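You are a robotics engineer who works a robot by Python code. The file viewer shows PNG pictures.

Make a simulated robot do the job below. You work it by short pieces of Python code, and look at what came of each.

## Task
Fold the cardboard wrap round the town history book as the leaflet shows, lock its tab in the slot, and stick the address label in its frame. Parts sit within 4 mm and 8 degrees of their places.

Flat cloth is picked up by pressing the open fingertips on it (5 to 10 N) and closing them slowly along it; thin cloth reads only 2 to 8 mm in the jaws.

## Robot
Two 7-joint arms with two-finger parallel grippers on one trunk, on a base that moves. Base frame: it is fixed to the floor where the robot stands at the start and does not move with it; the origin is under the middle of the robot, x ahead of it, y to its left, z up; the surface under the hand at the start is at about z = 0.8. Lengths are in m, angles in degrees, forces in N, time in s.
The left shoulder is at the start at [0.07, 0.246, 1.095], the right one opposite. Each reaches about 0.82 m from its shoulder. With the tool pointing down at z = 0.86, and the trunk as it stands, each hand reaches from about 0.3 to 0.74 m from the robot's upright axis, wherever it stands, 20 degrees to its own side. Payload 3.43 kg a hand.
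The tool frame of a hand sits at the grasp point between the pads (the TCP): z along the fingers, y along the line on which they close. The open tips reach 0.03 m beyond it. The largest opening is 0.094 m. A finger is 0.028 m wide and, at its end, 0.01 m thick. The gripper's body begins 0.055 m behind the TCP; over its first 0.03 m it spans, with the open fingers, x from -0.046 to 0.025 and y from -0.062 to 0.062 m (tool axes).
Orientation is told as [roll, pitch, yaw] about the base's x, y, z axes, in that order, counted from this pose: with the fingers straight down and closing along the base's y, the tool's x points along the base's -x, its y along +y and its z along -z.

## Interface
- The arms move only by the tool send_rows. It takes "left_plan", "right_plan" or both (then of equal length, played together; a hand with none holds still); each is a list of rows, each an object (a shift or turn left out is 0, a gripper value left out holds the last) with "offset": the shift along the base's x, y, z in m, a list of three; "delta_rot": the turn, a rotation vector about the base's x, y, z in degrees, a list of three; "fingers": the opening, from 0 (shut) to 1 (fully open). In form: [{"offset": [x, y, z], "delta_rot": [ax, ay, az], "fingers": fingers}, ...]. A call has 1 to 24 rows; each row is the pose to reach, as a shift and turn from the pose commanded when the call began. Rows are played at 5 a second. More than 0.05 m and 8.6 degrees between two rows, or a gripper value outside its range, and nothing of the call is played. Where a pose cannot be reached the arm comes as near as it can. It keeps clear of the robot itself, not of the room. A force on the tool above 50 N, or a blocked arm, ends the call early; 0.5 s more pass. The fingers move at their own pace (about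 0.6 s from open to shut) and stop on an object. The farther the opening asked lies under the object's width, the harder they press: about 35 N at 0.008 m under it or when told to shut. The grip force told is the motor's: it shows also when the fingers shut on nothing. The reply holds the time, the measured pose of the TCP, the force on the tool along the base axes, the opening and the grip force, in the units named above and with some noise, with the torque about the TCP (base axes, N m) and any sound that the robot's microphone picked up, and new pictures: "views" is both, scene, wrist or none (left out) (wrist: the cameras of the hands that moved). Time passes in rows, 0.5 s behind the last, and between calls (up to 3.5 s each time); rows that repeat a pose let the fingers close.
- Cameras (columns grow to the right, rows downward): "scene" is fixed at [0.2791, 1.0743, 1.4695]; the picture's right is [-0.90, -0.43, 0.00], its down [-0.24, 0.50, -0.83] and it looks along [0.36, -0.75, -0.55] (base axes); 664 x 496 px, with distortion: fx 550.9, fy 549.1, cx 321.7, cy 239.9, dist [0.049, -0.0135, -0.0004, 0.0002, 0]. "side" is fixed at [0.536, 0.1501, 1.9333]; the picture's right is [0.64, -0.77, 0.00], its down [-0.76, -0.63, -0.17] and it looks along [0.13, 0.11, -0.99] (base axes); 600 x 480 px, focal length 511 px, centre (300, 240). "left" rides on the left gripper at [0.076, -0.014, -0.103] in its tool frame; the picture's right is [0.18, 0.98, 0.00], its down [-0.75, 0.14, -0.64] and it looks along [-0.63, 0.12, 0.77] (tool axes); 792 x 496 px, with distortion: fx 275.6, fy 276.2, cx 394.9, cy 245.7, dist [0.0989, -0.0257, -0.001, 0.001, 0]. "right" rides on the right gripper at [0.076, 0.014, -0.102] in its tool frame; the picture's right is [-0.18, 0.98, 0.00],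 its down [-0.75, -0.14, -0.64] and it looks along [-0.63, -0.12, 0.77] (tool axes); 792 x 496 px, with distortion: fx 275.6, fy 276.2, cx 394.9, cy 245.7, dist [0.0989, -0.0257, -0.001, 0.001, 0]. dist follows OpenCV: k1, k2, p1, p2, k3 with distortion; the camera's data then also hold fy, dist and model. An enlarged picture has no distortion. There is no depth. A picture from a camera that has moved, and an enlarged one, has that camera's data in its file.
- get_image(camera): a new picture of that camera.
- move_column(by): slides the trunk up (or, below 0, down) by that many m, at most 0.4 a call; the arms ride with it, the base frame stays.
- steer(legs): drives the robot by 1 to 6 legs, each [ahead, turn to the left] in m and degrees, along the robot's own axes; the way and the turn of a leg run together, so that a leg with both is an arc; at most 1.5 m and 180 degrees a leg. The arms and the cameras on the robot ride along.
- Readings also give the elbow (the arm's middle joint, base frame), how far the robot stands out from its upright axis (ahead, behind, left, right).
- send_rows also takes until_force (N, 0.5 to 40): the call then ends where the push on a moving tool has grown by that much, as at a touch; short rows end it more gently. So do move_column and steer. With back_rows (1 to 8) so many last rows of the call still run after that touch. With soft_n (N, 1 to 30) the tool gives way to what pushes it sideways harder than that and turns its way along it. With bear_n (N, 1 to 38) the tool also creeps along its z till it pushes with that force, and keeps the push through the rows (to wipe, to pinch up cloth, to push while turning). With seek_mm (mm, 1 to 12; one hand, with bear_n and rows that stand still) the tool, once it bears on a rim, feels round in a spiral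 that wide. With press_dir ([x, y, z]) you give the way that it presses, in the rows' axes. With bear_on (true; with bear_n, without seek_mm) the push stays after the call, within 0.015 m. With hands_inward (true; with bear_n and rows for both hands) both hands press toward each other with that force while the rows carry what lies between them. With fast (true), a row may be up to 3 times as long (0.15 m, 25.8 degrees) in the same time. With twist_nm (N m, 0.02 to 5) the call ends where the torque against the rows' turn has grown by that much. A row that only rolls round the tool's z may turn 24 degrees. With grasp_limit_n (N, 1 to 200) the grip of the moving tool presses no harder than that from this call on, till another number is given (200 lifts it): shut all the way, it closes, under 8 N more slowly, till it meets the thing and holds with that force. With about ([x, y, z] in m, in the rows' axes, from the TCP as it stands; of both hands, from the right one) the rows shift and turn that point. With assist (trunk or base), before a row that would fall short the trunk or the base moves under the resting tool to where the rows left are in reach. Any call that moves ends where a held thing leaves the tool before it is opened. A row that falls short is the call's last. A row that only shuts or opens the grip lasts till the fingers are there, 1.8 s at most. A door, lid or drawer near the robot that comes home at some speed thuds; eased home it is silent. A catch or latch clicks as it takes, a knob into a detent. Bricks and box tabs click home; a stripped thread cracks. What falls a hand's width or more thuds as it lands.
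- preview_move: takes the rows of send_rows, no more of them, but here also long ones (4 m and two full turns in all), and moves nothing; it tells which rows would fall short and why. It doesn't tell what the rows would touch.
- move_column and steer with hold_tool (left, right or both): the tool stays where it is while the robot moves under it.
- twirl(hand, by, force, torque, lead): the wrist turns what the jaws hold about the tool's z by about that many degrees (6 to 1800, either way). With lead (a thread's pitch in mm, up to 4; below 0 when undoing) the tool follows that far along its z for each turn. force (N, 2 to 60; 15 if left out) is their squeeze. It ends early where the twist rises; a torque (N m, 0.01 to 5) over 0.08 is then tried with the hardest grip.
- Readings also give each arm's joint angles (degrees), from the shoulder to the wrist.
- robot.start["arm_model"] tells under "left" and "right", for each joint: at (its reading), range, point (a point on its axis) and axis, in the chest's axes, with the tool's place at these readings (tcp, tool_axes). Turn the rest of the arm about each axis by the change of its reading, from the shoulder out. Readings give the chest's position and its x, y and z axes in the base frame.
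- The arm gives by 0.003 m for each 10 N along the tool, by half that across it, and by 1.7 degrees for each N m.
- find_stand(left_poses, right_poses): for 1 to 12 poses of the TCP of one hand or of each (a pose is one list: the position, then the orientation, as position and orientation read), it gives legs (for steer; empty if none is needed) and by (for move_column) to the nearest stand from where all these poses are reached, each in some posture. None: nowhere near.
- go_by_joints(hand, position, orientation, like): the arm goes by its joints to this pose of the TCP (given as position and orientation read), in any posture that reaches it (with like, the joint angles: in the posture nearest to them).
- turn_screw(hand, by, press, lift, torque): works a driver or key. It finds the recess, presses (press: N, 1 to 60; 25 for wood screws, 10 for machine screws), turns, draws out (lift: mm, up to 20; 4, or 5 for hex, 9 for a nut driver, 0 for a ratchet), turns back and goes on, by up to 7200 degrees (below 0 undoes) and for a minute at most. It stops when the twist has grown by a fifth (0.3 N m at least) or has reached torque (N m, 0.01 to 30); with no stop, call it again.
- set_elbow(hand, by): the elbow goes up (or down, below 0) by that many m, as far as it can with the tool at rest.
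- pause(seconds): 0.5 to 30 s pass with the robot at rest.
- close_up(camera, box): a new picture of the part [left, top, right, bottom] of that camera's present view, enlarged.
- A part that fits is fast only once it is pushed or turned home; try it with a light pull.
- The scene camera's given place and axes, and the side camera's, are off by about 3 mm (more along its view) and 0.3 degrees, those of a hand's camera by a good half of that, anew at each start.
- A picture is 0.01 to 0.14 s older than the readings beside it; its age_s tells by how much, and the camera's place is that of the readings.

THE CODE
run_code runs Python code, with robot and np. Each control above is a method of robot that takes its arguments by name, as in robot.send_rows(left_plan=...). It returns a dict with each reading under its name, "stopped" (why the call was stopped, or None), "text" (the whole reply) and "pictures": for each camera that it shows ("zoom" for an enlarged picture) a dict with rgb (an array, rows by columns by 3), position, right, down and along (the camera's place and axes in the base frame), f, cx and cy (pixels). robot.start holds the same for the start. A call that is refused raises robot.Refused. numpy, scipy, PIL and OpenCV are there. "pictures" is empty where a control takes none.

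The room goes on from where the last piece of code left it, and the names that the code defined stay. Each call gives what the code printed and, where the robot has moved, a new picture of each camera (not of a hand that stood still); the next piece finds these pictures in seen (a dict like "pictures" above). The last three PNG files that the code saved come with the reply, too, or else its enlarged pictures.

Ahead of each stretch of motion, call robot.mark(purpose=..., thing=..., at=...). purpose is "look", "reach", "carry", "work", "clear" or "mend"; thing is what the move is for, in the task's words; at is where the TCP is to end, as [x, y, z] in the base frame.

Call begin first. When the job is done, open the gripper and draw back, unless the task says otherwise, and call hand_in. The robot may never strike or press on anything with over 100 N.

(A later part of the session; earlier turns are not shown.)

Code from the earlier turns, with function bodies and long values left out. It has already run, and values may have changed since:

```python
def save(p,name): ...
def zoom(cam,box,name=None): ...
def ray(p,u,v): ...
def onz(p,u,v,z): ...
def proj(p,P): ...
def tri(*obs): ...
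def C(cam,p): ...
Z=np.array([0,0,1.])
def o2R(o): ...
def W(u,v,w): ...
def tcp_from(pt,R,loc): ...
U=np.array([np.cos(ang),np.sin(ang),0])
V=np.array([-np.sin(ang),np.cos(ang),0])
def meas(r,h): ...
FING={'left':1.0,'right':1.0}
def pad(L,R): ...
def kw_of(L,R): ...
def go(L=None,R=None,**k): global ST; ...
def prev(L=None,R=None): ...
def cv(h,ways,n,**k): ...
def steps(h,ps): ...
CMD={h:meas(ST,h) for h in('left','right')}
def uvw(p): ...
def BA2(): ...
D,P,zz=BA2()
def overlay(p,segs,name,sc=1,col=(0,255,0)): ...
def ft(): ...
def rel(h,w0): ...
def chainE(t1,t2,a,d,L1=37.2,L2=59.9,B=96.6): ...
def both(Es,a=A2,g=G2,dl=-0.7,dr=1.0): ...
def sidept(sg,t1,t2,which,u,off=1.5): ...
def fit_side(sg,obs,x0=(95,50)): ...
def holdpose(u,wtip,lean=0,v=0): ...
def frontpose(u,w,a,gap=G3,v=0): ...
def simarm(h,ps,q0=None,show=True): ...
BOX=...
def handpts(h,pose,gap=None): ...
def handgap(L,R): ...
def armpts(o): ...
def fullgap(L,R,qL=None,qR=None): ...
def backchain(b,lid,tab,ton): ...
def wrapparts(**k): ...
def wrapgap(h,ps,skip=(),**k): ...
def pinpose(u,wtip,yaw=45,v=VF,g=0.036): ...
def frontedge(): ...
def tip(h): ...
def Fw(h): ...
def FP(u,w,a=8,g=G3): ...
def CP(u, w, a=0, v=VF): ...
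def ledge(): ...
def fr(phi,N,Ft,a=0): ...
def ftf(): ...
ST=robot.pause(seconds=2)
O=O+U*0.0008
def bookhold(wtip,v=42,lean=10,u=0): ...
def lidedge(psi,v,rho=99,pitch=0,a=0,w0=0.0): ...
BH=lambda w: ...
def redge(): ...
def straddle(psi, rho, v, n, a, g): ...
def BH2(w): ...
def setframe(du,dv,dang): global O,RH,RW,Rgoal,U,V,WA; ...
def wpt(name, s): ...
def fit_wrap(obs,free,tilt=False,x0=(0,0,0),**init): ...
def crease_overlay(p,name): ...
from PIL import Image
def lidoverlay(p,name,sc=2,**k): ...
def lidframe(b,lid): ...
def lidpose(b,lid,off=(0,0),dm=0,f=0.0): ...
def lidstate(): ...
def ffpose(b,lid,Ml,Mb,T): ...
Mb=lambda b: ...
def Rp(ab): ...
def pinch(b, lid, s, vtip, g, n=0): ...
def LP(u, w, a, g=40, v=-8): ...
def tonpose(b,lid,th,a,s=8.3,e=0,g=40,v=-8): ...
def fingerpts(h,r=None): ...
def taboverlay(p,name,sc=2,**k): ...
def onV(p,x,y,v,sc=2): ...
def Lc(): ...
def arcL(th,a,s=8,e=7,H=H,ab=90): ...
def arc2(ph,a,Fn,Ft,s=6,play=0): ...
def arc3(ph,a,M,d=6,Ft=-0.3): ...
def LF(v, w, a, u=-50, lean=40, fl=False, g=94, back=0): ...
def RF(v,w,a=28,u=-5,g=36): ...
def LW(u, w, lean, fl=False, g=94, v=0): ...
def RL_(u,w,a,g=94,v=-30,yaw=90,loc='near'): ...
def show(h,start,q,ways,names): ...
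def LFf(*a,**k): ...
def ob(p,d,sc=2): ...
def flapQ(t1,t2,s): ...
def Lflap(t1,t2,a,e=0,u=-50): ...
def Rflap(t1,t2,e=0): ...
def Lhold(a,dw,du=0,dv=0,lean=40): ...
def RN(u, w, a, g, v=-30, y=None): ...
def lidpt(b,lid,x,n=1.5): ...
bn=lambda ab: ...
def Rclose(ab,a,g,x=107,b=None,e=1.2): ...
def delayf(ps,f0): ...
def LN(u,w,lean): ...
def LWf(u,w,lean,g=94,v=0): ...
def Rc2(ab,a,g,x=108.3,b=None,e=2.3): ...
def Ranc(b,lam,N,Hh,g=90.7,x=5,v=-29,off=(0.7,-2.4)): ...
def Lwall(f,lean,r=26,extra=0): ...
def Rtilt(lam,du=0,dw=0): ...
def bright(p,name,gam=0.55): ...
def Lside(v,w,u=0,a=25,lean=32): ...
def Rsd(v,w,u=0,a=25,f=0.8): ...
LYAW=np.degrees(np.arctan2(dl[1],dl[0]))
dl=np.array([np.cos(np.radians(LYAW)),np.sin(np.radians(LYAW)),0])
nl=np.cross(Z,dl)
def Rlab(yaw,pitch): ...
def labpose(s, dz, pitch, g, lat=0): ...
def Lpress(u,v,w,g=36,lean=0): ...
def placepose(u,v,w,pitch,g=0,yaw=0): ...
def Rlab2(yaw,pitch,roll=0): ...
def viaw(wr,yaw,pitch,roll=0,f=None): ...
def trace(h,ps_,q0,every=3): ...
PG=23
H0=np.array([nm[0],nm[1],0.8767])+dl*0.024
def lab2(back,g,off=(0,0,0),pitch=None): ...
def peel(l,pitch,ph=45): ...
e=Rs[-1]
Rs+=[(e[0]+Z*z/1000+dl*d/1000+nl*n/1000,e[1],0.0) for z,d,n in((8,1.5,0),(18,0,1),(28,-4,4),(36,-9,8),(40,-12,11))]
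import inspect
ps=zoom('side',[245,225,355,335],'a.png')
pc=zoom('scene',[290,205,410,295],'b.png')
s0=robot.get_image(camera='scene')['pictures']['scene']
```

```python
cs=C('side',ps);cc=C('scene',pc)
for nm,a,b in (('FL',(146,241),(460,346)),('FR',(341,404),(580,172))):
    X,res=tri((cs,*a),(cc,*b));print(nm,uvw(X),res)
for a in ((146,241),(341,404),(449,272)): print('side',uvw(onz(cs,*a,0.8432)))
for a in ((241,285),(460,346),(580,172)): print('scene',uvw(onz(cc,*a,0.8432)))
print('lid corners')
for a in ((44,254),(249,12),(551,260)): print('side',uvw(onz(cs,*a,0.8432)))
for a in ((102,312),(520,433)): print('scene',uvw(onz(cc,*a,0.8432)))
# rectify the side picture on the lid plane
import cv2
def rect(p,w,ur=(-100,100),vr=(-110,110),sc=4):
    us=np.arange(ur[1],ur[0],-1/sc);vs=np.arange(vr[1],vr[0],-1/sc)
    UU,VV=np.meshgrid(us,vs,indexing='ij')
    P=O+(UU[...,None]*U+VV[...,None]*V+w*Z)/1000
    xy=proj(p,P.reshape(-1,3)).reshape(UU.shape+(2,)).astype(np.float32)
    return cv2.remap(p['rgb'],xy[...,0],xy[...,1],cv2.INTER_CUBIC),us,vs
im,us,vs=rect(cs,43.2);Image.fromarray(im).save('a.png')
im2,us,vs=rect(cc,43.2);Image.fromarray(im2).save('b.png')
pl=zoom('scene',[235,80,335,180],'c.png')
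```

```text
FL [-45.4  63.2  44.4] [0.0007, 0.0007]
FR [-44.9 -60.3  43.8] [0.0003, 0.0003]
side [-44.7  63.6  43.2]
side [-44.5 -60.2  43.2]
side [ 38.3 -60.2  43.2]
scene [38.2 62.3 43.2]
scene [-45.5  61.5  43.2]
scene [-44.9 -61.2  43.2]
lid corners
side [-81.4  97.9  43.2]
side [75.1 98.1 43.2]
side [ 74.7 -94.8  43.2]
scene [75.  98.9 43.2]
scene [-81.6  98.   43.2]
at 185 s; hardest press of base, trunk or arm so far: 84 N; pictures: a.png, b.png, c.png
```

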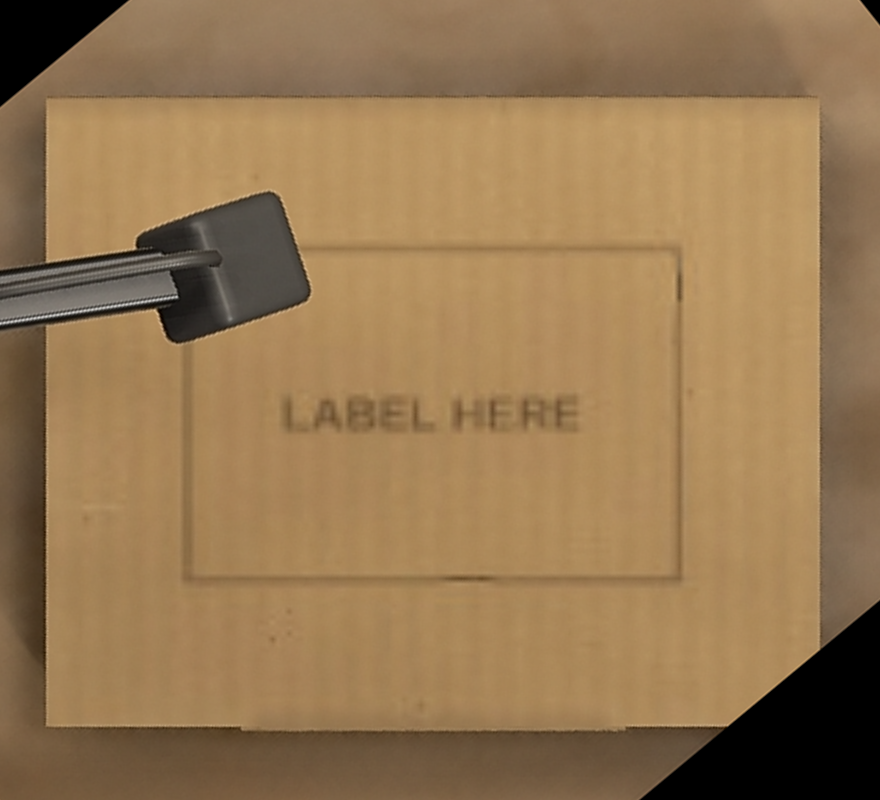

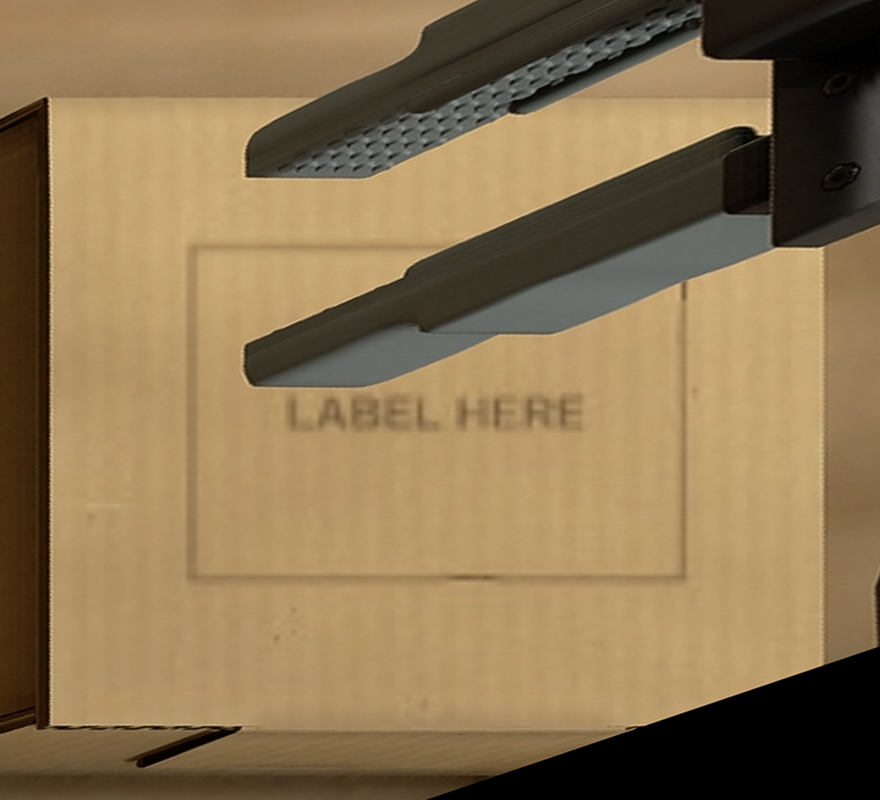

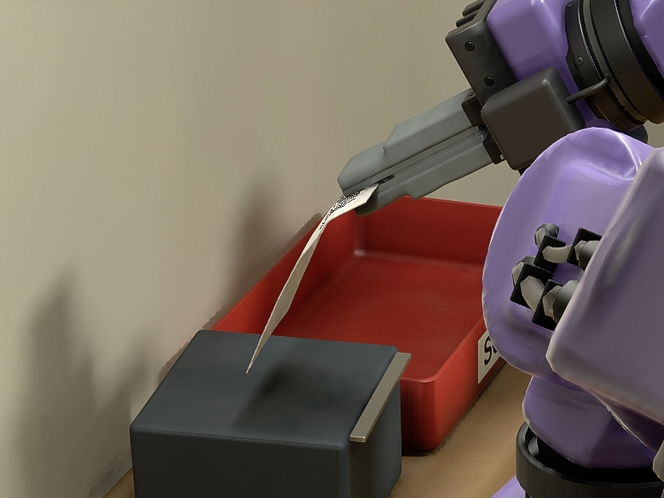

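```python
pm,Rm_=meas(ST,'right')
sd=robot.get_image(camera='side')['pictures']['side']
c=proj(C('side',sd),pm+Rm_@np.array([0,0,0.05]))[0];print(c)
pls=zoom('side',[int(c[0]-55),int(c[1]-50),int(c[0]+55),int(c[1]+40)],'a.png')
pr=robot.get_image(camera='right')['pictures']['right'];save(pr,'b.png')
pleaf=zoom('scene',[90,230,260,440],'c.png')
```

```text
[492.4435 225.2271]
at 185 s; hardest press of base, trunk or arm so far: 84 N; pictures: a.png, b.png, c.png
```

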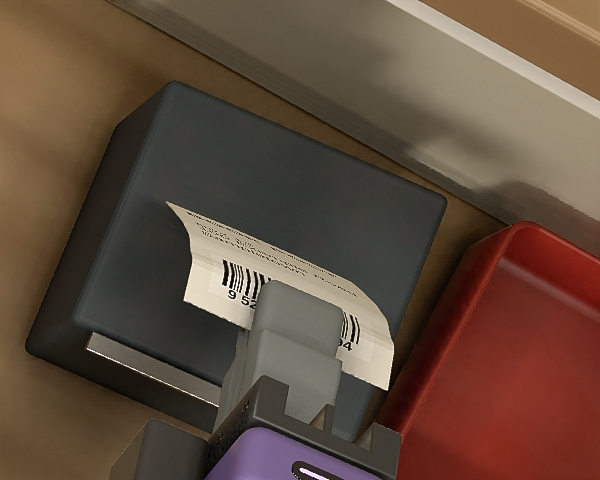

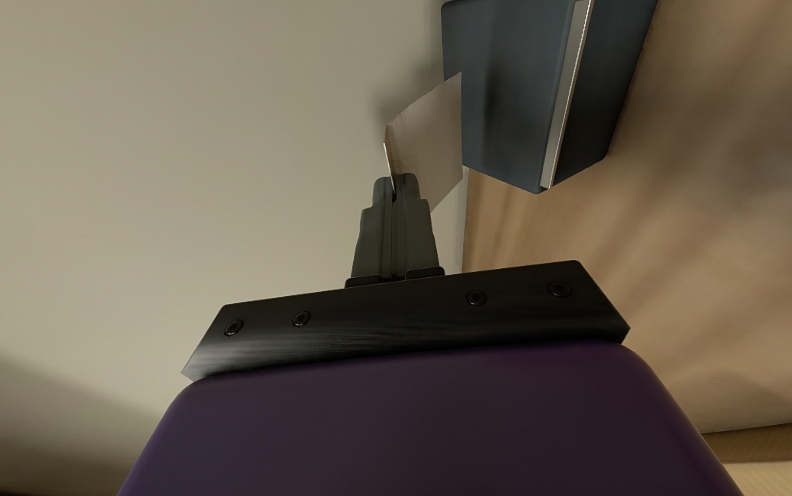

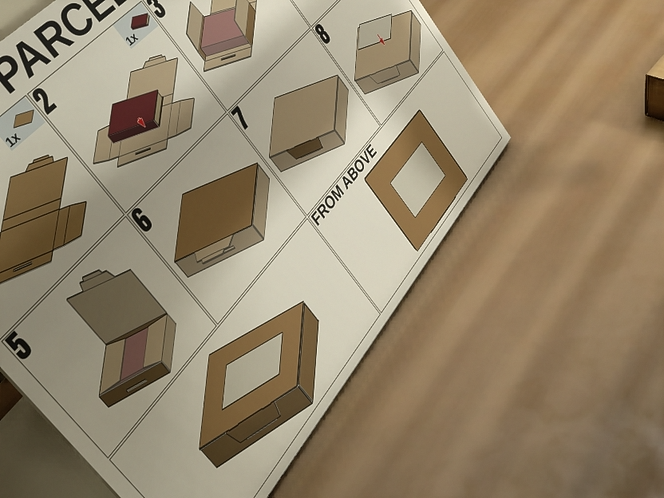

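```python
prz=zoom('right',[350,50,500,230],'a.png')
cls=C('side',pls);cl=C('scene',pl);cr=C('right',pr)
tipP=pm+Rm_@np.array([0,0,0.03])
ah=Rm_[:,2].copy();ah[2]=0;ah/=np.linalg.norm(ah);lf=np.cross([0,0,1],ah)
def rel(X): return np.round((X-tipP)@np.array([ah,lf,[0,0,1]]).T*1000,1), np.round((X-tipP)@Rm_*1000,1)
X,res=tri((cls,184,301),(cl,378,184));print('near left',rel(X),res)
X,res=tri((cls,184,301),(cl,378,184),(cr,384.5,143));print('near left',rel(X),res)
X,res=tri((cls,166,201),(cl,247,373));print('far left',rel(X),res)
X,res=tri((cls,166,201),(cl,247,373),(cr,461,72));print('far left',rel(X),res)
print(Rm_, o2R(ST['right_orientation']), np.degrees(np.arctan2(ah[1],ah[0])), np.degrees(np.arcsin(Rm_[2,2])), np.degrees(np.arcsin(Rm_[2,0])))
# finger tip centre as seen
print(proj(cls,[tipP+Rm_@np.array([x,y,0]) for x in(-.014,.014) for y in(-.01,.01)]))
print(proj(cl,[tipP+Rm_@np.array([x,y,0]) for x in(-.014,.014) for y in(-.01,.01)]))
```

```text
near left (array([-22.5,  41. ,  20.3]), array([-41. ,  -6.6, -29.6])) [0.0018, 0.0018]
near left (array([-5.3, -0.7, -4.8]), array([ 0.7,  6.8, -2.2])) [0.0355, 0.0109, 0.0321]
far left (array([ 44.6,  38.2, -82.1]), array([-38.3,  49.1,  79.4])) [0.0003, 0.0003]
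far left (array([  62.7,   -3. , -109.2]), array([  2.9,  63.8, 108.6])) [0.0354, 0.008, 0.0317]
[[ 0.2605 -0.478   0.8389]
 [-0.9655 -0.1305  0.2254]
 [ 0.0017 -0.8686 -0.4955]] [[ 0.2605 -0.478   0.8389]
 [-0.9655 -0.1305  0.2254]
 [ 0.0017 -0.8686 -0.4955]] 15.04296105483403 -29.699950224113508 0.09999999999999962
[[271.7635 273.0819]
 [244.5847 307.4853]
 [346.8621 305.2324]
 [318.4149 339.1912]]
[[331.4188 181.7727]
 [353.0046 218.2189]
 [345.5383 160.6363]
 [366.6661 196.5839]]
at 185 s; hardest press of base, trunk or arm so far: 84 N; pictures: a.png
```

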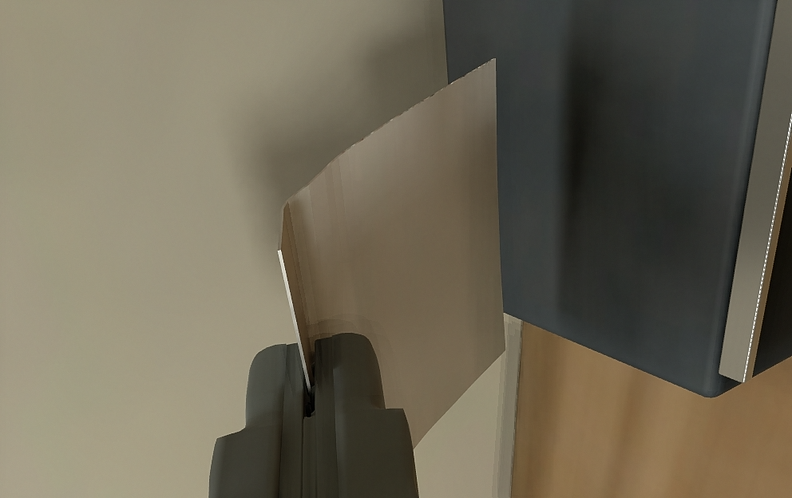

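```python
crz=C('right',prz)
X,res=tri((cls,388,391),(crz,279,250));print('near right',rel(X),res)
X,res=tri((cls,166,201),(cl,247,373),(crz,505,349));print('far left',rel(X),res)
X,res=tri((cls,166,201),(crz,505,349));print('far left',rel(X),res)
def onplane(p,x,y,P0,n):
    o,d=ray(p,x,y);return o+d*((P0-o)@n)/(d@n)
for s in (-0.0381,):
    print('far right',rel(onplane(crz,496,58,tipP+lf*s,lf)))
    for q in ((279,250),(285,205),(340,155),(400,117),(450,85),(496,58)): print(q,rel(onplane(crz,*q,tipP+lf*s,lf)))
for q in ((184,301),(388,391)): print('side on the finger plane',rel(onplane(cls,*q,tipP,Rm_[:,1])))
for q in ((378,184),(350,197),(328,218),(300,262),(275,310),(247,373)): print('scene',q,rel(onplane(cl,*q,tipP+lf*0.038,lf)))
```

```text
near right (array([-17.1, -38.6,   8.4]), array([ 38.5,   1.2, -19. ])) [0.0009, 0.0009]
far left (array([ 45.3,  36.9, -83.3]), array([-37. ,  49.8,  80.6])) [0.0011, 0.0007, 0.0009]
far left (array([ 46.3,  37.3, -84.7]), array([-37.4,  50.5,  82.2])) [0.0006, 0.0006]
far right (array([ 51.8, -38.1, -88.6]), array([38. , 51.4, 88.9]))
(279, 250) (array([-13.7, -38.1,   7.4]), array([ 38.1,   0.4, -15.6]))
(285, 205) (array([  4.6, -38.1,  -3.5]), array([38.1,  0.8,  5.7]))
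(340, 155) (array([ 20.8, -38.1, -24.5]), array([38.1, 11.1, 30.2]))
(400, 117) (array([ 31.5, -38.1, -46.1]), array([38.1, 24.5, 50.2]))
(450, 85) (array([ 42.4, -38.1, -67.5]), array([38. , 37.7, 70.2]))
(496, 58) (array([ 51.8, -38.1, -88.6]), array([38. , 51.4, 88.9]))
side on the finger plane (array([-17.4,  38.7,   9.8]), array([-38.7,   0. , -19.9]))
side on the finger plane (array([-18.2, -37.1,  10.5]), array([ 37.1,   0. , -21. ]))
scene (378, 184) (array([-23.5,  38. ,  18.7]), array([-38. ,  -4.7, -29.7]))
scene (350, 197) (array([-10. ,  38. ,  11.4]), array([-38. ,  -5. , -14.4]))
scene (328, 218) (array([ 0.9, 38. ,  0.4]), array([-38. ,  -0.8,   0.6]))
scene (300, 262) (array([ 15.3,  38. , -22.6]), array([-38. ,  12. ,  24.5]))
scene (275, 310) (array([ 28.7,  38. , -48.1]), array([-38.1,  27.5,  48.8]))
scene (247, 373) (array([ 44.4,  38. , -82.2]), array([-38.1,  49.4,  79.3]))
at 185 s; hardest press of base, trunk or arm so far: 84 N; pictures: none, as the robot has not moved
```

```python
from scipy.optimize import minimize, brentq
NL=24
def shape(th,L):
    ds=L/len(th);return np.c_[np.r_[0,np.cumsum(np.cos(th))*ds],np.r_[0,-np.cumsum(np.sin(th))*ds]]
def elast(pitch,Lg,L=94.,h=None,th0=None):
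    p0=np.radians(pitch);ds=L/NL
    def E(th):
        d=np.diff(np.r_[p0,th]);wgt=np.ones(NL);wgt[0]=2
        xy=shape(th,L);zc=(xy[1:,1]+xy[:-1,1])/2
        return (0.5*Lg**3*np.sum(wgt*d*d)/ds+zc.sum()*ds)/1000
    cons=[] if h is None else [dict(type='ineq',fun=lambda th:shape(th,L)[1:,1]+h)]
    r=minimize(E,np.full(NL,p0) if th0 is None else th0,constraints=cons,method='SLSQP',options=dict(maxiter=500,ftol=1e-11))
    return r.x,shape(r.x,L)
for Lg in (40,45,48,50,55,60):
    th,xy=elast(29.7,Lg);print(Lg,xy[-1].round(1),np.degrees(th[-1]).round(1),xy[[6,12,18]].round(1).tolist())
```

```text
40 [ 37.7 -83.9] 75.4 [[15.8, -17.1], [25.1, -38.6], [31.8, -61.1]]
45 [ 45.3 -80.5] 69.4 [[16.7, -16.2], [28.1, -36.8], [37.0, -58.5]]
48 [ 49.6 -78.3] 65.9 [[17.2, -15.8], [29.7, -35.7], [39.9, -56.8]]
50 [ 52.2 -76.7] 63.6 [[17.5, -15.5], [30.6, -35.0], [41.7, -55.7]]
55 [ 57.9 -72.9] 58.3 [[18.1, -14.9], [32.6, -33.3], [45.5, -53.0]]
60 [ 62.6 -69.3] 53.7 [[18.5, -14.3], [34.3, -31.8], [48.6, -50.4]]
at 185 s; hardest press of base, trunk or arm so far: 84 N; pictures: none, as the robot has not moved
```

```python
th=None
for h in (80,78,75,70,65,60,55,50,45,40,35,30,25,20,15,12):
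    th,xy=elast(30,45,h=h,th0=th);c=(xy[:,1]+h<0.15).sum()
    print(h,'reach',xy[-1,0].round(1),'end slope',np.degrees(th[-1]).round(0),'contact nodes',c,'max slope',np.degrees(th.max()).round(0))
UC,VC=-3.15,1.55
VF=VC+113.75/2
pre=placepose(UC,VF-45,43.2+82+11,30)
via=placepose(UC+45,VF-45-25,43.2+82+38,30,yaw=-12)
Rr=cv('right',[via,pre],16)
print(steps('right',Rr));trace('right',Rr,ST['right_joint angles'])
qL,qR=fullgap([CMD['left']+(FING['left'],)],Rr)
for p in Rr: print(uvw(p[0]+p[1]@np.array([0,0,0.03])), np.round(np.degrees(np.arctan2(p[1][1,2],p[1][0,2])),1),np.round(np.degrees(np.arcsin(p[1][2,2])),1))
prev(None,Rr)
```

```text
80 reach 46.4 end slope 68.0 contact nodes 1 max slope 68.0
78 reach 50.3 end slope 64.0 contact nodes 1 max slope 64.0
75 reach 55.3 end slope 59.0 contact nodes 1 max slope 59.0
70 reach 62.1 end slope 50.0 contact nodes 1 max slope 53.0
65 reach 67.6 end slope 43.0 contact nodes 1 max slope 47.0
60 reach 72.2 end slope 36.0 contact nodes 1 max slope 44.0
55 reach 76.0 end slope 30.0 contact nodes 1 max slope 40.0
50 reach 79.2 end slope 24.0 contact nodes 1 max slope 38.0
45 reach 81.9 end slope 19.0 contact nodes 1 max slope 36.0
40 reach 84.2 end slope 13.0 contact nodes 1 max slope 34.0
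35 reach 86.0 end slope 8.0 contact nodes 1 max slope 33.0
30 reach 87.5 end slope 3.0 contact nodes 1 max slope 31.0
25 reach 88.8 end slope 0.0 contact nodes 5 max slope 30.0
20 reach 90.2 end slope -0.0 contact nodes 7 max slope 30.0
15 reach 91.3 end slope 0.0 contact nodes 10 max slope 29.0
12 reach 92.0 end slope -0.0 contact nodes 13 max slope 29.0
(np.float64(0.0275), np.float64(5.1))
   max step [1. 3. 1. 7. 4. 3. 4.] min|J6| 39.0 chest 0.077 err 0.0002 end [  65.   41.  114.   92.  -40.  -70. -129.] elbow [ 0.33 -0.16  1.01]
left chest 0.064 err 0.0 [121.  24.  55.  93.  95.  83. -55.] elbow [0.42 0.59 1.23] wrist [0.61 0.33 1.13]
right chest 0.077 err 0.0002 [  65.   41.  114.   92.  -40.  -70. -129.] elbow [ 0.33 -0.16  1.01] wrist [0.6  0.03 1.05]
gap [237, 222, 204, 185, 166, 149, 128, 110, 95, 83, 69, 57, 52, 55, 49, 46]
[ 279.9 -209.2  187.3] 17.9 -30.0
[ 259.2 -188.   187. ] 23.0 -30.0
[ 238.5 -167.8  186.3] 28.1 -30.0
[ 218.  -148.3  185.4] 33.1 -30.0
[ 197.6 -129.7  184.1] 38.2 -30.0
[ 177.3 -111.9  182.5] 43.3 -30.0
[157.1 -94.9 180.6] 48.3 -30.0
[136.9 -78.7 178.4] 53.4 -30.0
[116.9 -63.3 175.8] 58.5 -30.0
[ 96.9 -48.6 172.9] 63.5 -30.0
[ 77.  -34.6 169.7] 68.6 -30.0
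[ 57.3 -21.4 166.2] 73.7 -30.0
[ 37.6  -8.9 162.1] 78.7 -30.0
[ 18.4   2.1 151.9] 83.8 -30.0
[  4.3   9.6 141.6] 87.6 -30.0
[ -3.2  13.4 136.2] 89.6 -30.0
every row is in reach
at 185 s; hardest press of base, trunk or arm so far: 84 N; pictures: scene, side
```

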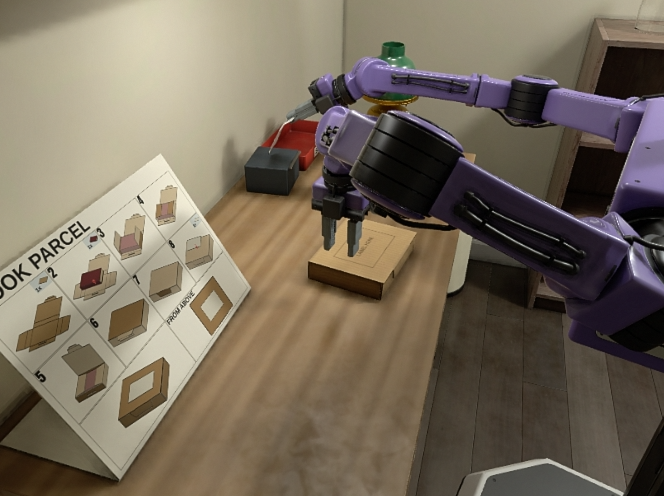

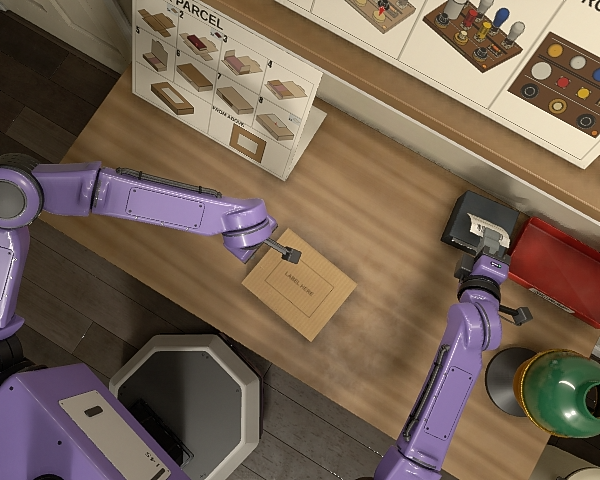

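```python
robot.mark(purpose='carry',thing='address label',at=[float(x) for x in Rr[-1][0]])
r=go(None,Rr)
print(tip('right'),Fw('right'))
robot.pause(seconds=0.5) if False else None
```

```text
t 189.0 stopped None
left [0.6049 0.3263 0.9351] [0.0, 0.2, 89.4] err mm [-1.2  0.8  0.1] deg 0.3 F [-0.3, -0.1, 0.2] M [-0.02, 0.02, 0.0] gap 0.036 0.0 q [121.6, 24.3, 55.0, 93.0, 95.4, 83.3, -55.0]
right [0.601  0.1954 0.9489] [-60.1, 0.1, 179.8] err mm [-1.1 -2.5 -2.3] deg 0.2 F [0.1, -0.2, 0.4] M [-0.01, 0.0, -0.01] gap 0.0003 35.3 q [66.0, 41.4, 113.5, 92.6, -39.5, -70.2, -129.9]
  > right joints allow a turn about the tool's z of: [360.0, -50.0]
  > hardest press of base, trunk or arm so far: 84 N
  > stops so far: 1
[ -4.3  10.9 133.9] [ 0.1 -0.2  0.4]
at 189 s; hardest press of base, trunk or arm so far: 84 N; pictures: scene, right, side
```

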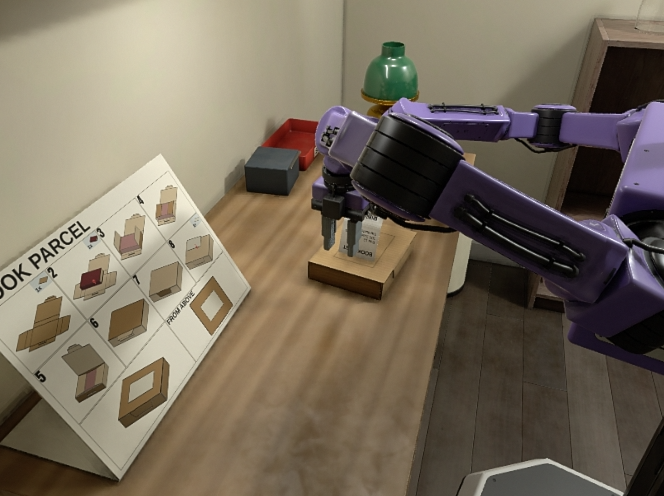

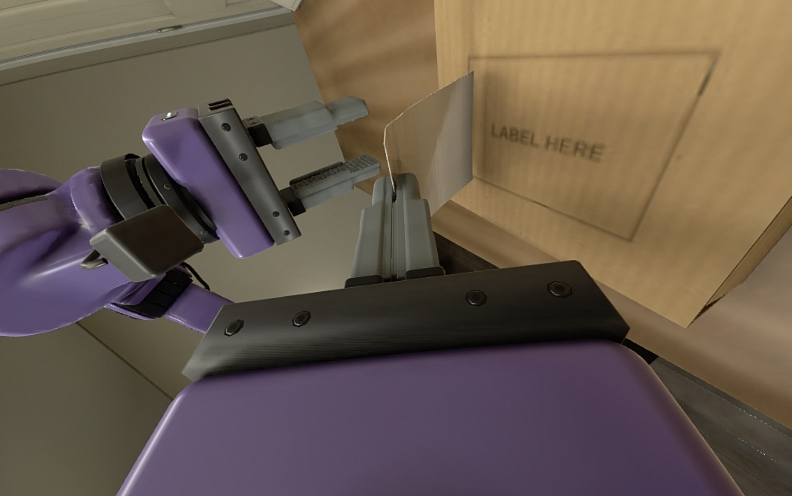

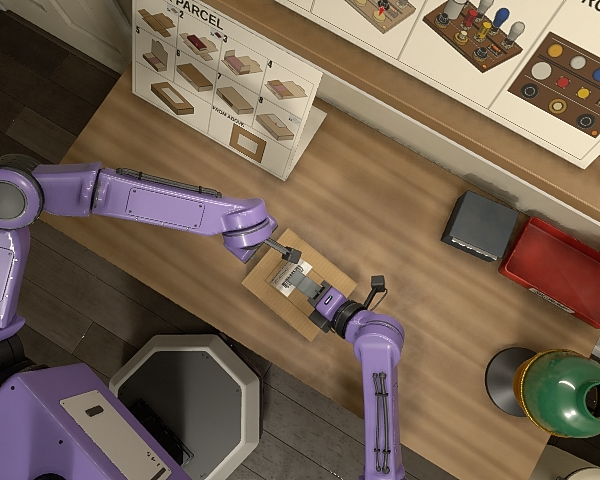

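```python
pc=zoom('scene',[315,205,405,280],'a.png')
pL=robot.get_image(camera='left')['pictures']['left'];save(pL,'b.png')
ps=zoom('side',[255,235,345,315],'c.png')
```

```text
at 189 s; hardest press of base, trunk or arm so far: 84 N; pictures: a.png, b.png, c.png
```

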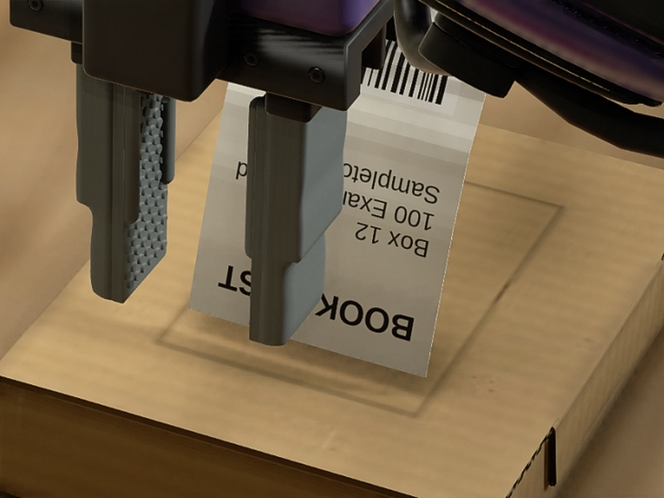

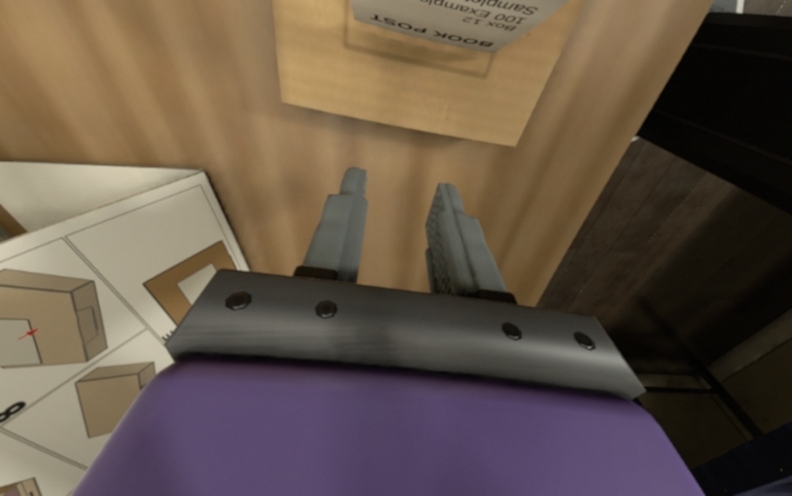

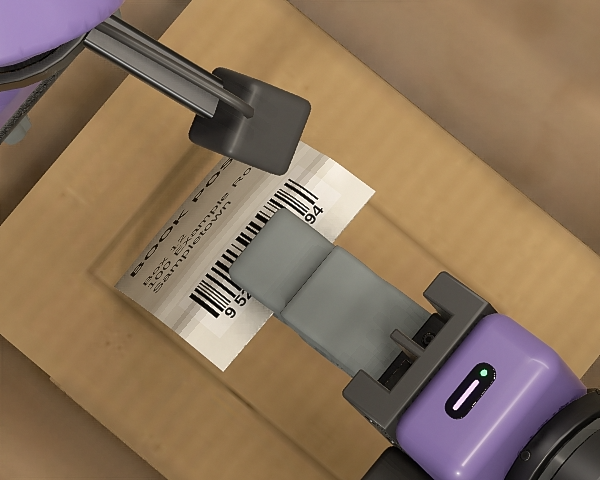

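```python
pLz=zoom('left',[325,0,525,125],'a.png')
pRz=zoom('right',[420,40,620,200],'b.png')
print(pLz['rgb'].shape,pRz['rgb'].shape)
cs=C('side',ps);cc=C('scene',pc)
X,res=tri((cs,116,286),(cc,426,378));print('far front',uvw(X),res)
print('frame corner side',uvw(onz(cs,90,271,0.8432)),'scene',uvw(onz(cc,418,416,0.8432)),uvw(onz(cc,157,341,0.8432)))
pm,Rm_=meas(ST,'right');tipP=pm+Rm_@np.array([0,0,0.03])
for q in ((224,372),(376,191)): print('near corners',uvw(onplane(cs,*q,tipP,Rm_[:,1])))
```

```text
(498, 792, 3) (498, 792, 3)
far front [-42.9  51.8  49.5] [0.0004, 0.0004]
frame corner side [-44.2  63.2  43.2] scene [-45.3  62.   43.2] [38.3 61.7 43.2]
near corners [-43.8  -2.3 141.4]
near corners [ 32.7  -2.8 141.9]
at 189 s; hardest press of base, trunk or arm so far: 84 N; pictures: a.png, b.png
```

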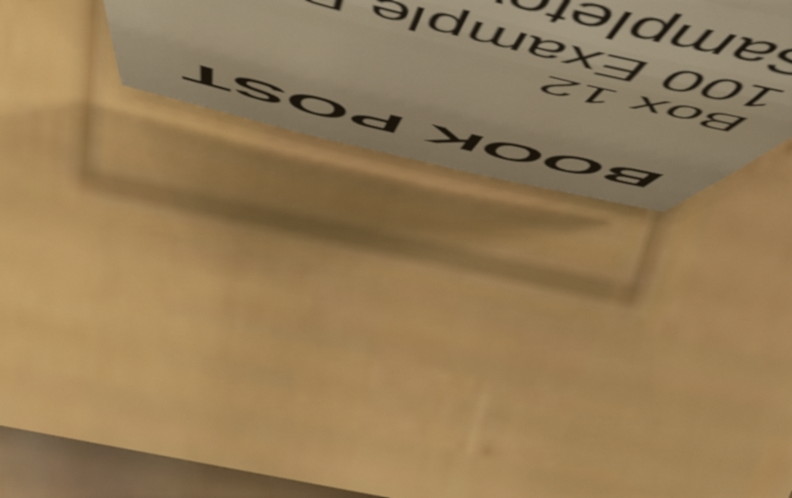

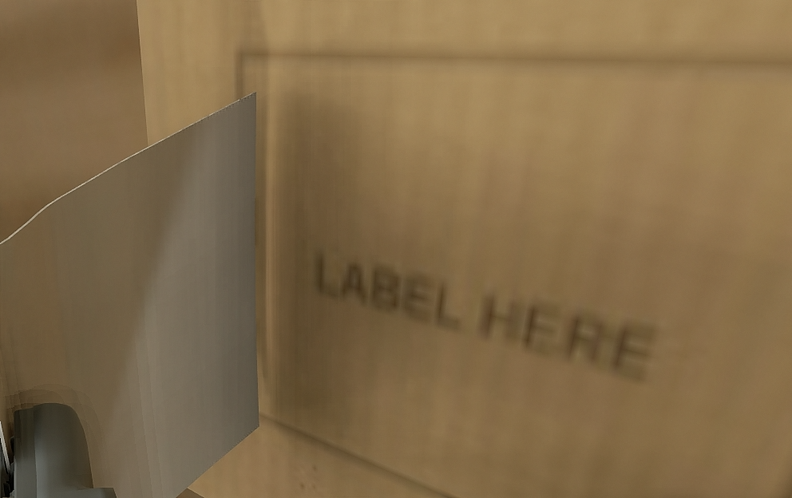

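```python
cL=C('left',pLz);cR=C('right',pRz)
FLc=W(UC-41.5,VC+61.8,43.2);BLc=W(UC+41.5,VC+61.8,43.2)
print('left cam frame',uvw(onz(cL,633,299,0.8432)),uvw(onz(cL,84,180,0.8432)))
print('right cam frame',uvw(onz(cR,239,52,0.8432)))
def shifted(c,pairs):
    d=np.mean([P-onz(c,x,y,P[2]) for P,(x,y) in pairs],0);q=dict(c);q['position']=np.array(c['position'])+d;print('shift',(d*1000).round(1));return q
cL2=shifted(cL,[(FLc,(633,299)),(BLc,(84,180))]);cR2=shifted(cR,[(BLc,(239,52))]);cs2=shifted(cs,[(FLc,(90,271))]);cc2=shifted(cc,[(FLc,(418,416)),(BLc,(157,341))])
X,res=tri((cs2,116,286),(cc2,426,378),(cL2,663,212),(cR2,259,426));print('far front',uvw(X),res)
X,res=tri((cc2,189,307),(cL2,122,84),(cR2,256,93));print('far back',uvw(X),res)
X,res=tri((cs,116,286),(cc,426,378),(cL,663,212),(cR,259,426));print('far front raw',uvw(X),res)
X,res=tri((cc,189,307),(cL,122,84),(cR,256,93));print('far back raw',uvw(X),res)
print(tip('right'))
overlay(cs,[[tipP+Rm_@np.array([x,-0.01,0]) for x in(-.014,0,.014)]],'a.png',2)
```

```text
left cam frame [-47.4  63.   43.2] [36.3 62.6 43.2]
right cam frame [40.8 58.9 43.2]
shift [2.4 0.5 0. ]
shift [-2.4  4.5  0. ]
shift [-0.5  0.2 -0. ]
shift [0.3 1.5 0. ]
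far front [-43.   52.1  48.8] [0.0002, 0.0005, 0.0005, 0.0002]
far back [33.4 51.  49.6] [0.0005, 0.0002, 0.0006]
far front raw [-43.5  51.1  47.9] [0.0014, 0.001, 0.0025, 0.002]
far back raw [33.2 49.5 48.1] [0.0012, 0.002, 0.0016]
[ -4.3  10.9 133.9]
at 189 s; hardest press of base, trunk or arm so far: 84 N; pictures: a.png
```

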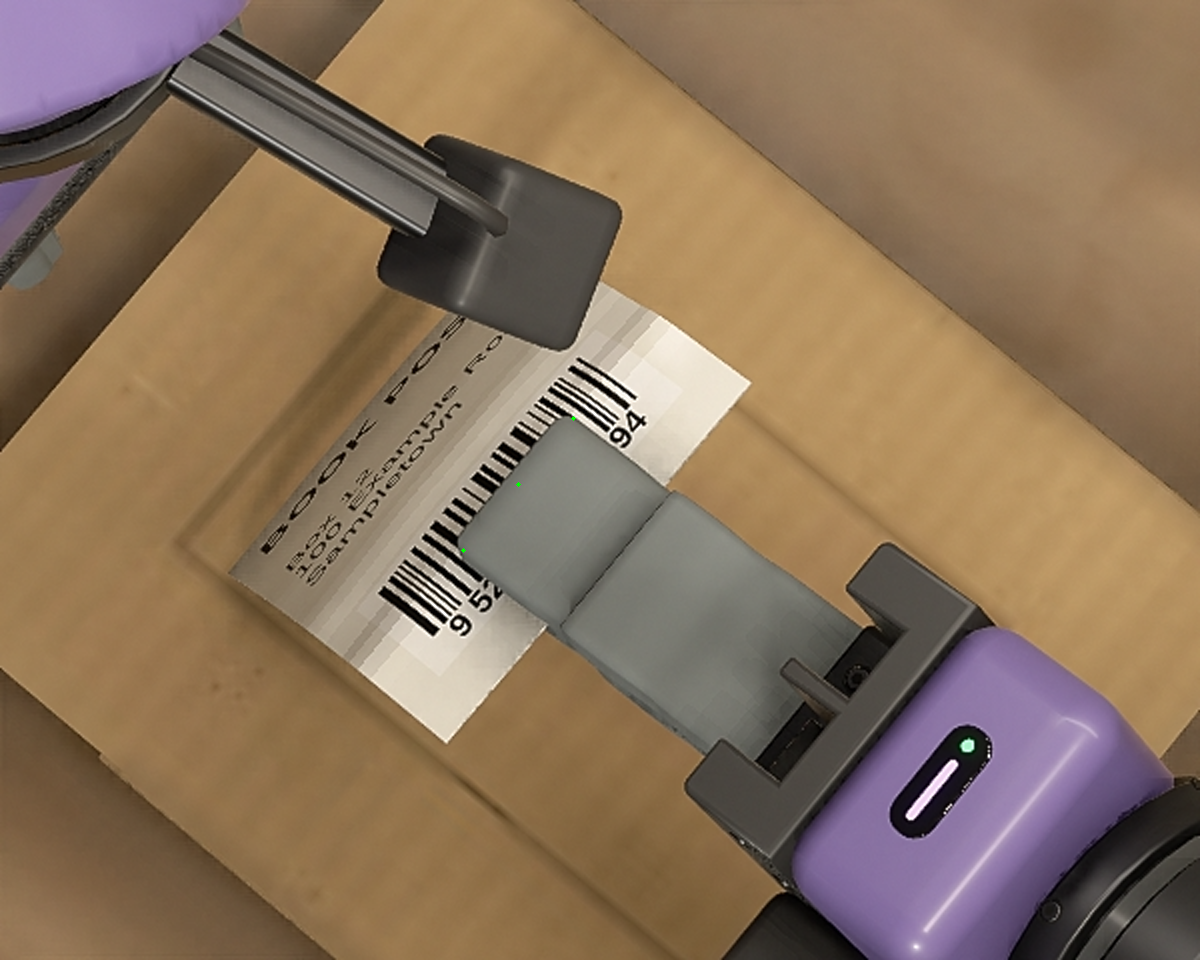

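```python
for Lg in (41,42,43,44):
    th,xy=elast(30,Lg,L=96);print(Lg,xy[-1].round(1))
th=None;HS=[86,84,82,79,75,70,65,60,55,50,45,40,35,30,25,20,15,12,10];RE=[]
for h in HS:
    th,xy=elast(30,42.6,L=96,h=h,th0=th);RE.append(xy[-1,0])
print(np.round(RE,1))
reach=lambda h: float(np.interp(h,HS[::-1],RE[::-1]))
OFF=np.array([-1.1,-2.5,-2.3])
def lay(h,du=0,dv=0,g=0,yaw=0.6):
    re=reach(h)
    return placepose(UC+0.5+re*np.radians(yaw)*0.9-OFF[0]+du,VF-re-OFF[1]+dv,43.2+h-OFF[2],30,g=g,yaw=yaw)
Rr=[lay(89.5,dv=-3),lay(88),lay(86.5),lay(85),lay(83),lay(80),lay(76),lay(71),lay(66),lay(62)]
for p in Rr: print(uvw(p[0]+p[1]@np.array([0,0,0.03]))+OFF)
print(steps('right',Rr));fullgap([CMD['left']+(FING['left'],)],Rr)
```

```text
41 [ 38.6 -85.6]
42 [ 40.1 -85. ]
43 [ 41.7 -84.4]
44 [ 43.2 -83.7]
[41.1 42.6 47.1 52.8 58.9 65.2 70.3 74.6 78.2 81.3 83.8 86.  87.7 89.1
 90.7 92.1 93.3 93.9 94.3]
[ -2.3  14.4 132.7]
[ -2.3  17.4 131.2]
[ -2.3  17.4 129.7]
[ -2.3  16.6 128.2]
[ -2.2  13.6 126.2]
[ -2.2   7.5 123.2]
[ -2.1   1.  119.2]
[ -2.   -5.5 114.2]
[ -2.  -10.9 109.2]
[ -2.  -14.5 105.2]
(np.float64(0.0082), np.float64(0.6))
left chest 0.064 err 0.0 [121.  24.  55.  93.  95.  83. -55.] elbow [0.42 0.59 1.23] wrist [0.61 0.33 1.12]
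right chest 0.081 err 0.0001 [  63.   43.  114.   90.  -38.  -72. -135.] elbow [ 0.32 -0.17  1.  ] wrist [0.61 0.01 1.02]
gap [42, 39, 39, 40, 43, 50, 57, 64, 71, 76]
at 189 s; hardest press of base, trunk or arm so far: 84 N; pictures: none, as the robot has not moved
```

```python
def layv(h,v,g=0,yaw=0.6,du=0):
    re=VF-v
    return placepose(UC+0.5+re*np.radians(yaw)*0.9-OFF[0]+du,v-OFF[1],43.2+h-OFF[2],30,g=g,yaw=yaw)
Rr=[layv(90.3,14.5),layv(89,17.6),layv(87,17.7),layv(85,17.7),layv(83.2,17.3),layv(81,12.5),layv(77.5,4.5),layv(73,-2.8),layv(68,-8.8),layv(63,-13.6),layv(60,-16.2)]
robot.mark(purpose='carry',thing='address label',at=[float(x) for x in Rr[-1][0]])
r=go(None,Rr)
print(tip('right'),Fw('right'))
pc=zoom('scene',[315,205,405,280],'a.png')
pLz=zoom('left',[325,0,525,125],'b.png')
ps=zoom('side',[255,235,345,315],'c.png')
```

```text
t 191.8 stopped None
left [0.6049 0.3263 0.9351] [0.0, 0.2, 89.4] err mm [-1.2  0.8  0.1] deg 0.3 F [-1.4, -0.5, -0.4] M [0.02, 0.02, 0.02] gap 0.036 0.1 q [121.5, 24.3, 54.9, 93.1, 95.4, 83.2, -54.9]
right [0.605  0.17   0.9194] [-60.1, 0.0, -179.7] err mm [ 0.5 -0.8 -1.1] deg 0.1 F [0.0, -0.6, -0.8] M [0.02, -0.02, 0.02] gap 0.0003 34.7 q [61.7, 43.0, 115.1, 90.1, -37.9, -72.6, -135.3]
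  > right joints allow a turn about the tool's z of: [360.0, -50.0]
  > hardest press of base, trunk or arm so far: 84 N
  > stops so far: 1
[ -0.4 -14.5 104.4] [ 0.  -0.6 -0.8]
at 192 s; hardest press of base, trunk or arm so far: 84 N; pictures: scene, right, side, a.png, b.png, c.png
```

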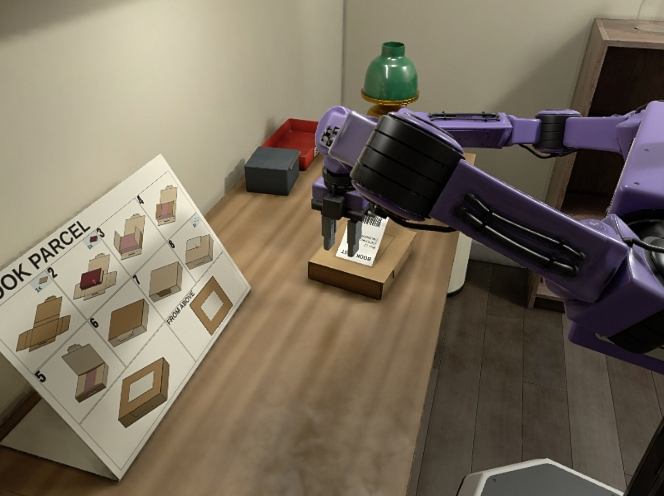

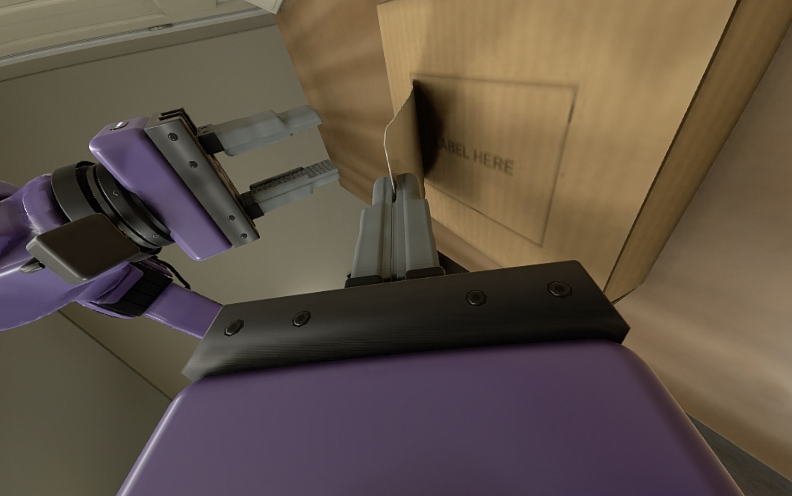

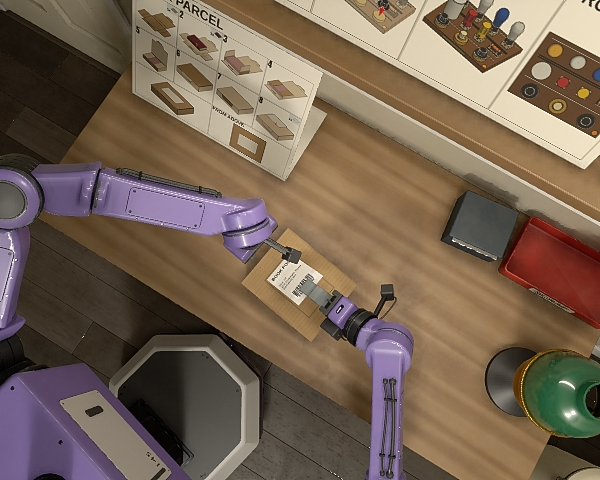

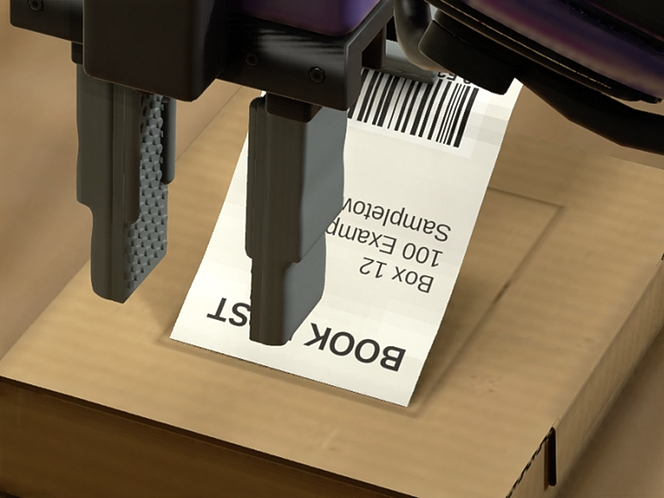

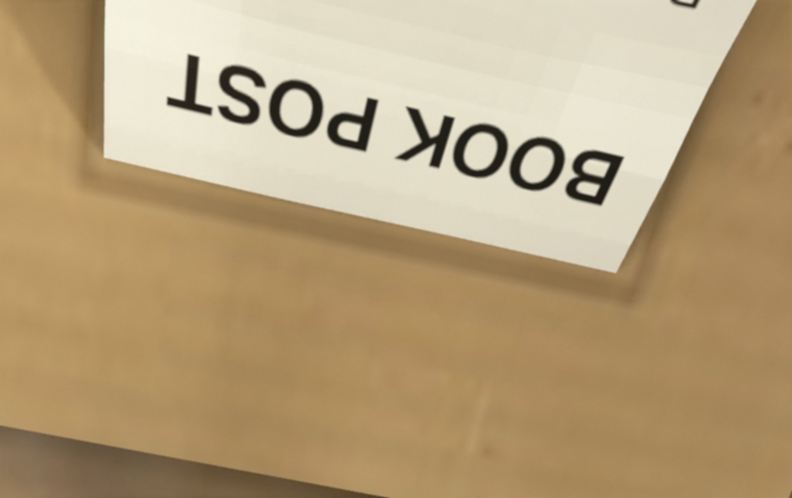

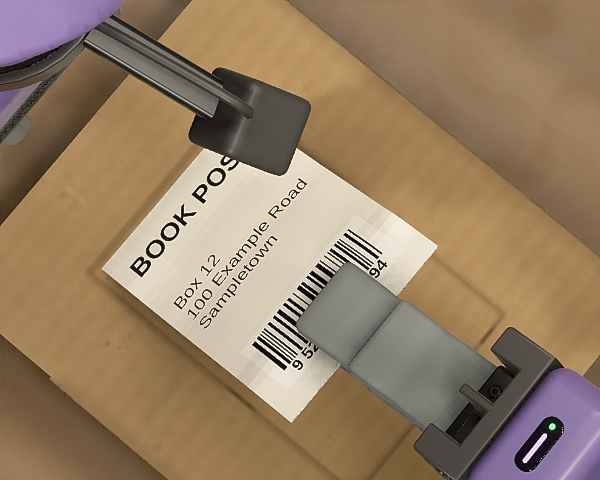

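```python
cs2=shifted(C('side',ps),[(FLc,(90,271))]);cc2=shifted(C('scene',pc),[(FLc,(418,416)),(BLc,(157,341))]);cL2=shifted(C('left',pLz),[(FLc,(633,299)),(BLc,(84,180))])
X,res=tri((cs2,103,269),(cc2,408,406),(cL2,616,272));print('far front',uvw(X),res)
X,res=tri((cc2,170,338),(cL2,104,157));print('far back',uvw(X),res)
print([uvw(onz(cL2,*q,0.8434)) for q in((616,272),(104,157))])
pm,Rm_=meas(ST,'right');tipP=pm+Rm_@np.array([0,0,0.03])
for q in ((292,422),(438,245)): print('near corners',uvw(onplane(cs2,*q,tipP,Rm_[:,1])))
print('target far edge V',VF,'U',UC-38.1,UC+38.1)
print(BOX)
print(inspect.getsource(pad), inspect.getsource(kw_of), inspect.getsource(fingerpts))
```

```text
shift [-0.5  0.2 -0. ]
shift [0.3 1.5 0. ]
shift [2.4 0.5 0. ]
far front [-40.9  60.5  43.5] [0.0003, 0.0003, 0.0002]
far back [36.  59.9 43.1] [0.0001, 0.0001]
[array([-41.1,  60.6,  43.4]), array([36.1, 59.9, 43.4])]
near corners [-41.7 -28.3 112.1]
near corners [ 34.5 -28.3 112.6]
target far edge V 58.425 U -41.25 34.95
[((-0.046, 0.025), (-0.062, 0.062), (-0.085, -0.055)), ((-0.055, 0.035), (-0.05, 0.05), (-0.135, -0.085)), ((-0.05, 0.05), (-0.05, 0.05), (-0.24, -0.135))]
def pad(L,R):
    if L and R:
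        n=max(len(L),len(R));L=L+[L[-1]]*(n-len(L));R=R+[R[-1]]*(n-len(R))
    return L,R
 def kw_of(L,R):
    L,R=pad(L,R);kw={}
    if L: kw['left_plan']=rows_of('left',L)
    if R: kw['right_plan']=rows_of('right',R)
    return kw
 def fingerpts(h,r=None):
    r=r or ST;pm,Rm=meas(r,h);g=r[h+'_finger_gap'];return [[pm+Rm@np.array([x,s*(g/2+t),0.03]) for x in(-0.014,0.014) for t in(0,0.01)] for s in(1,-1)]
at 192 s; hardest press of base, trunk or arm so far: 84 N; pictures: none, as the robot has not moved
```

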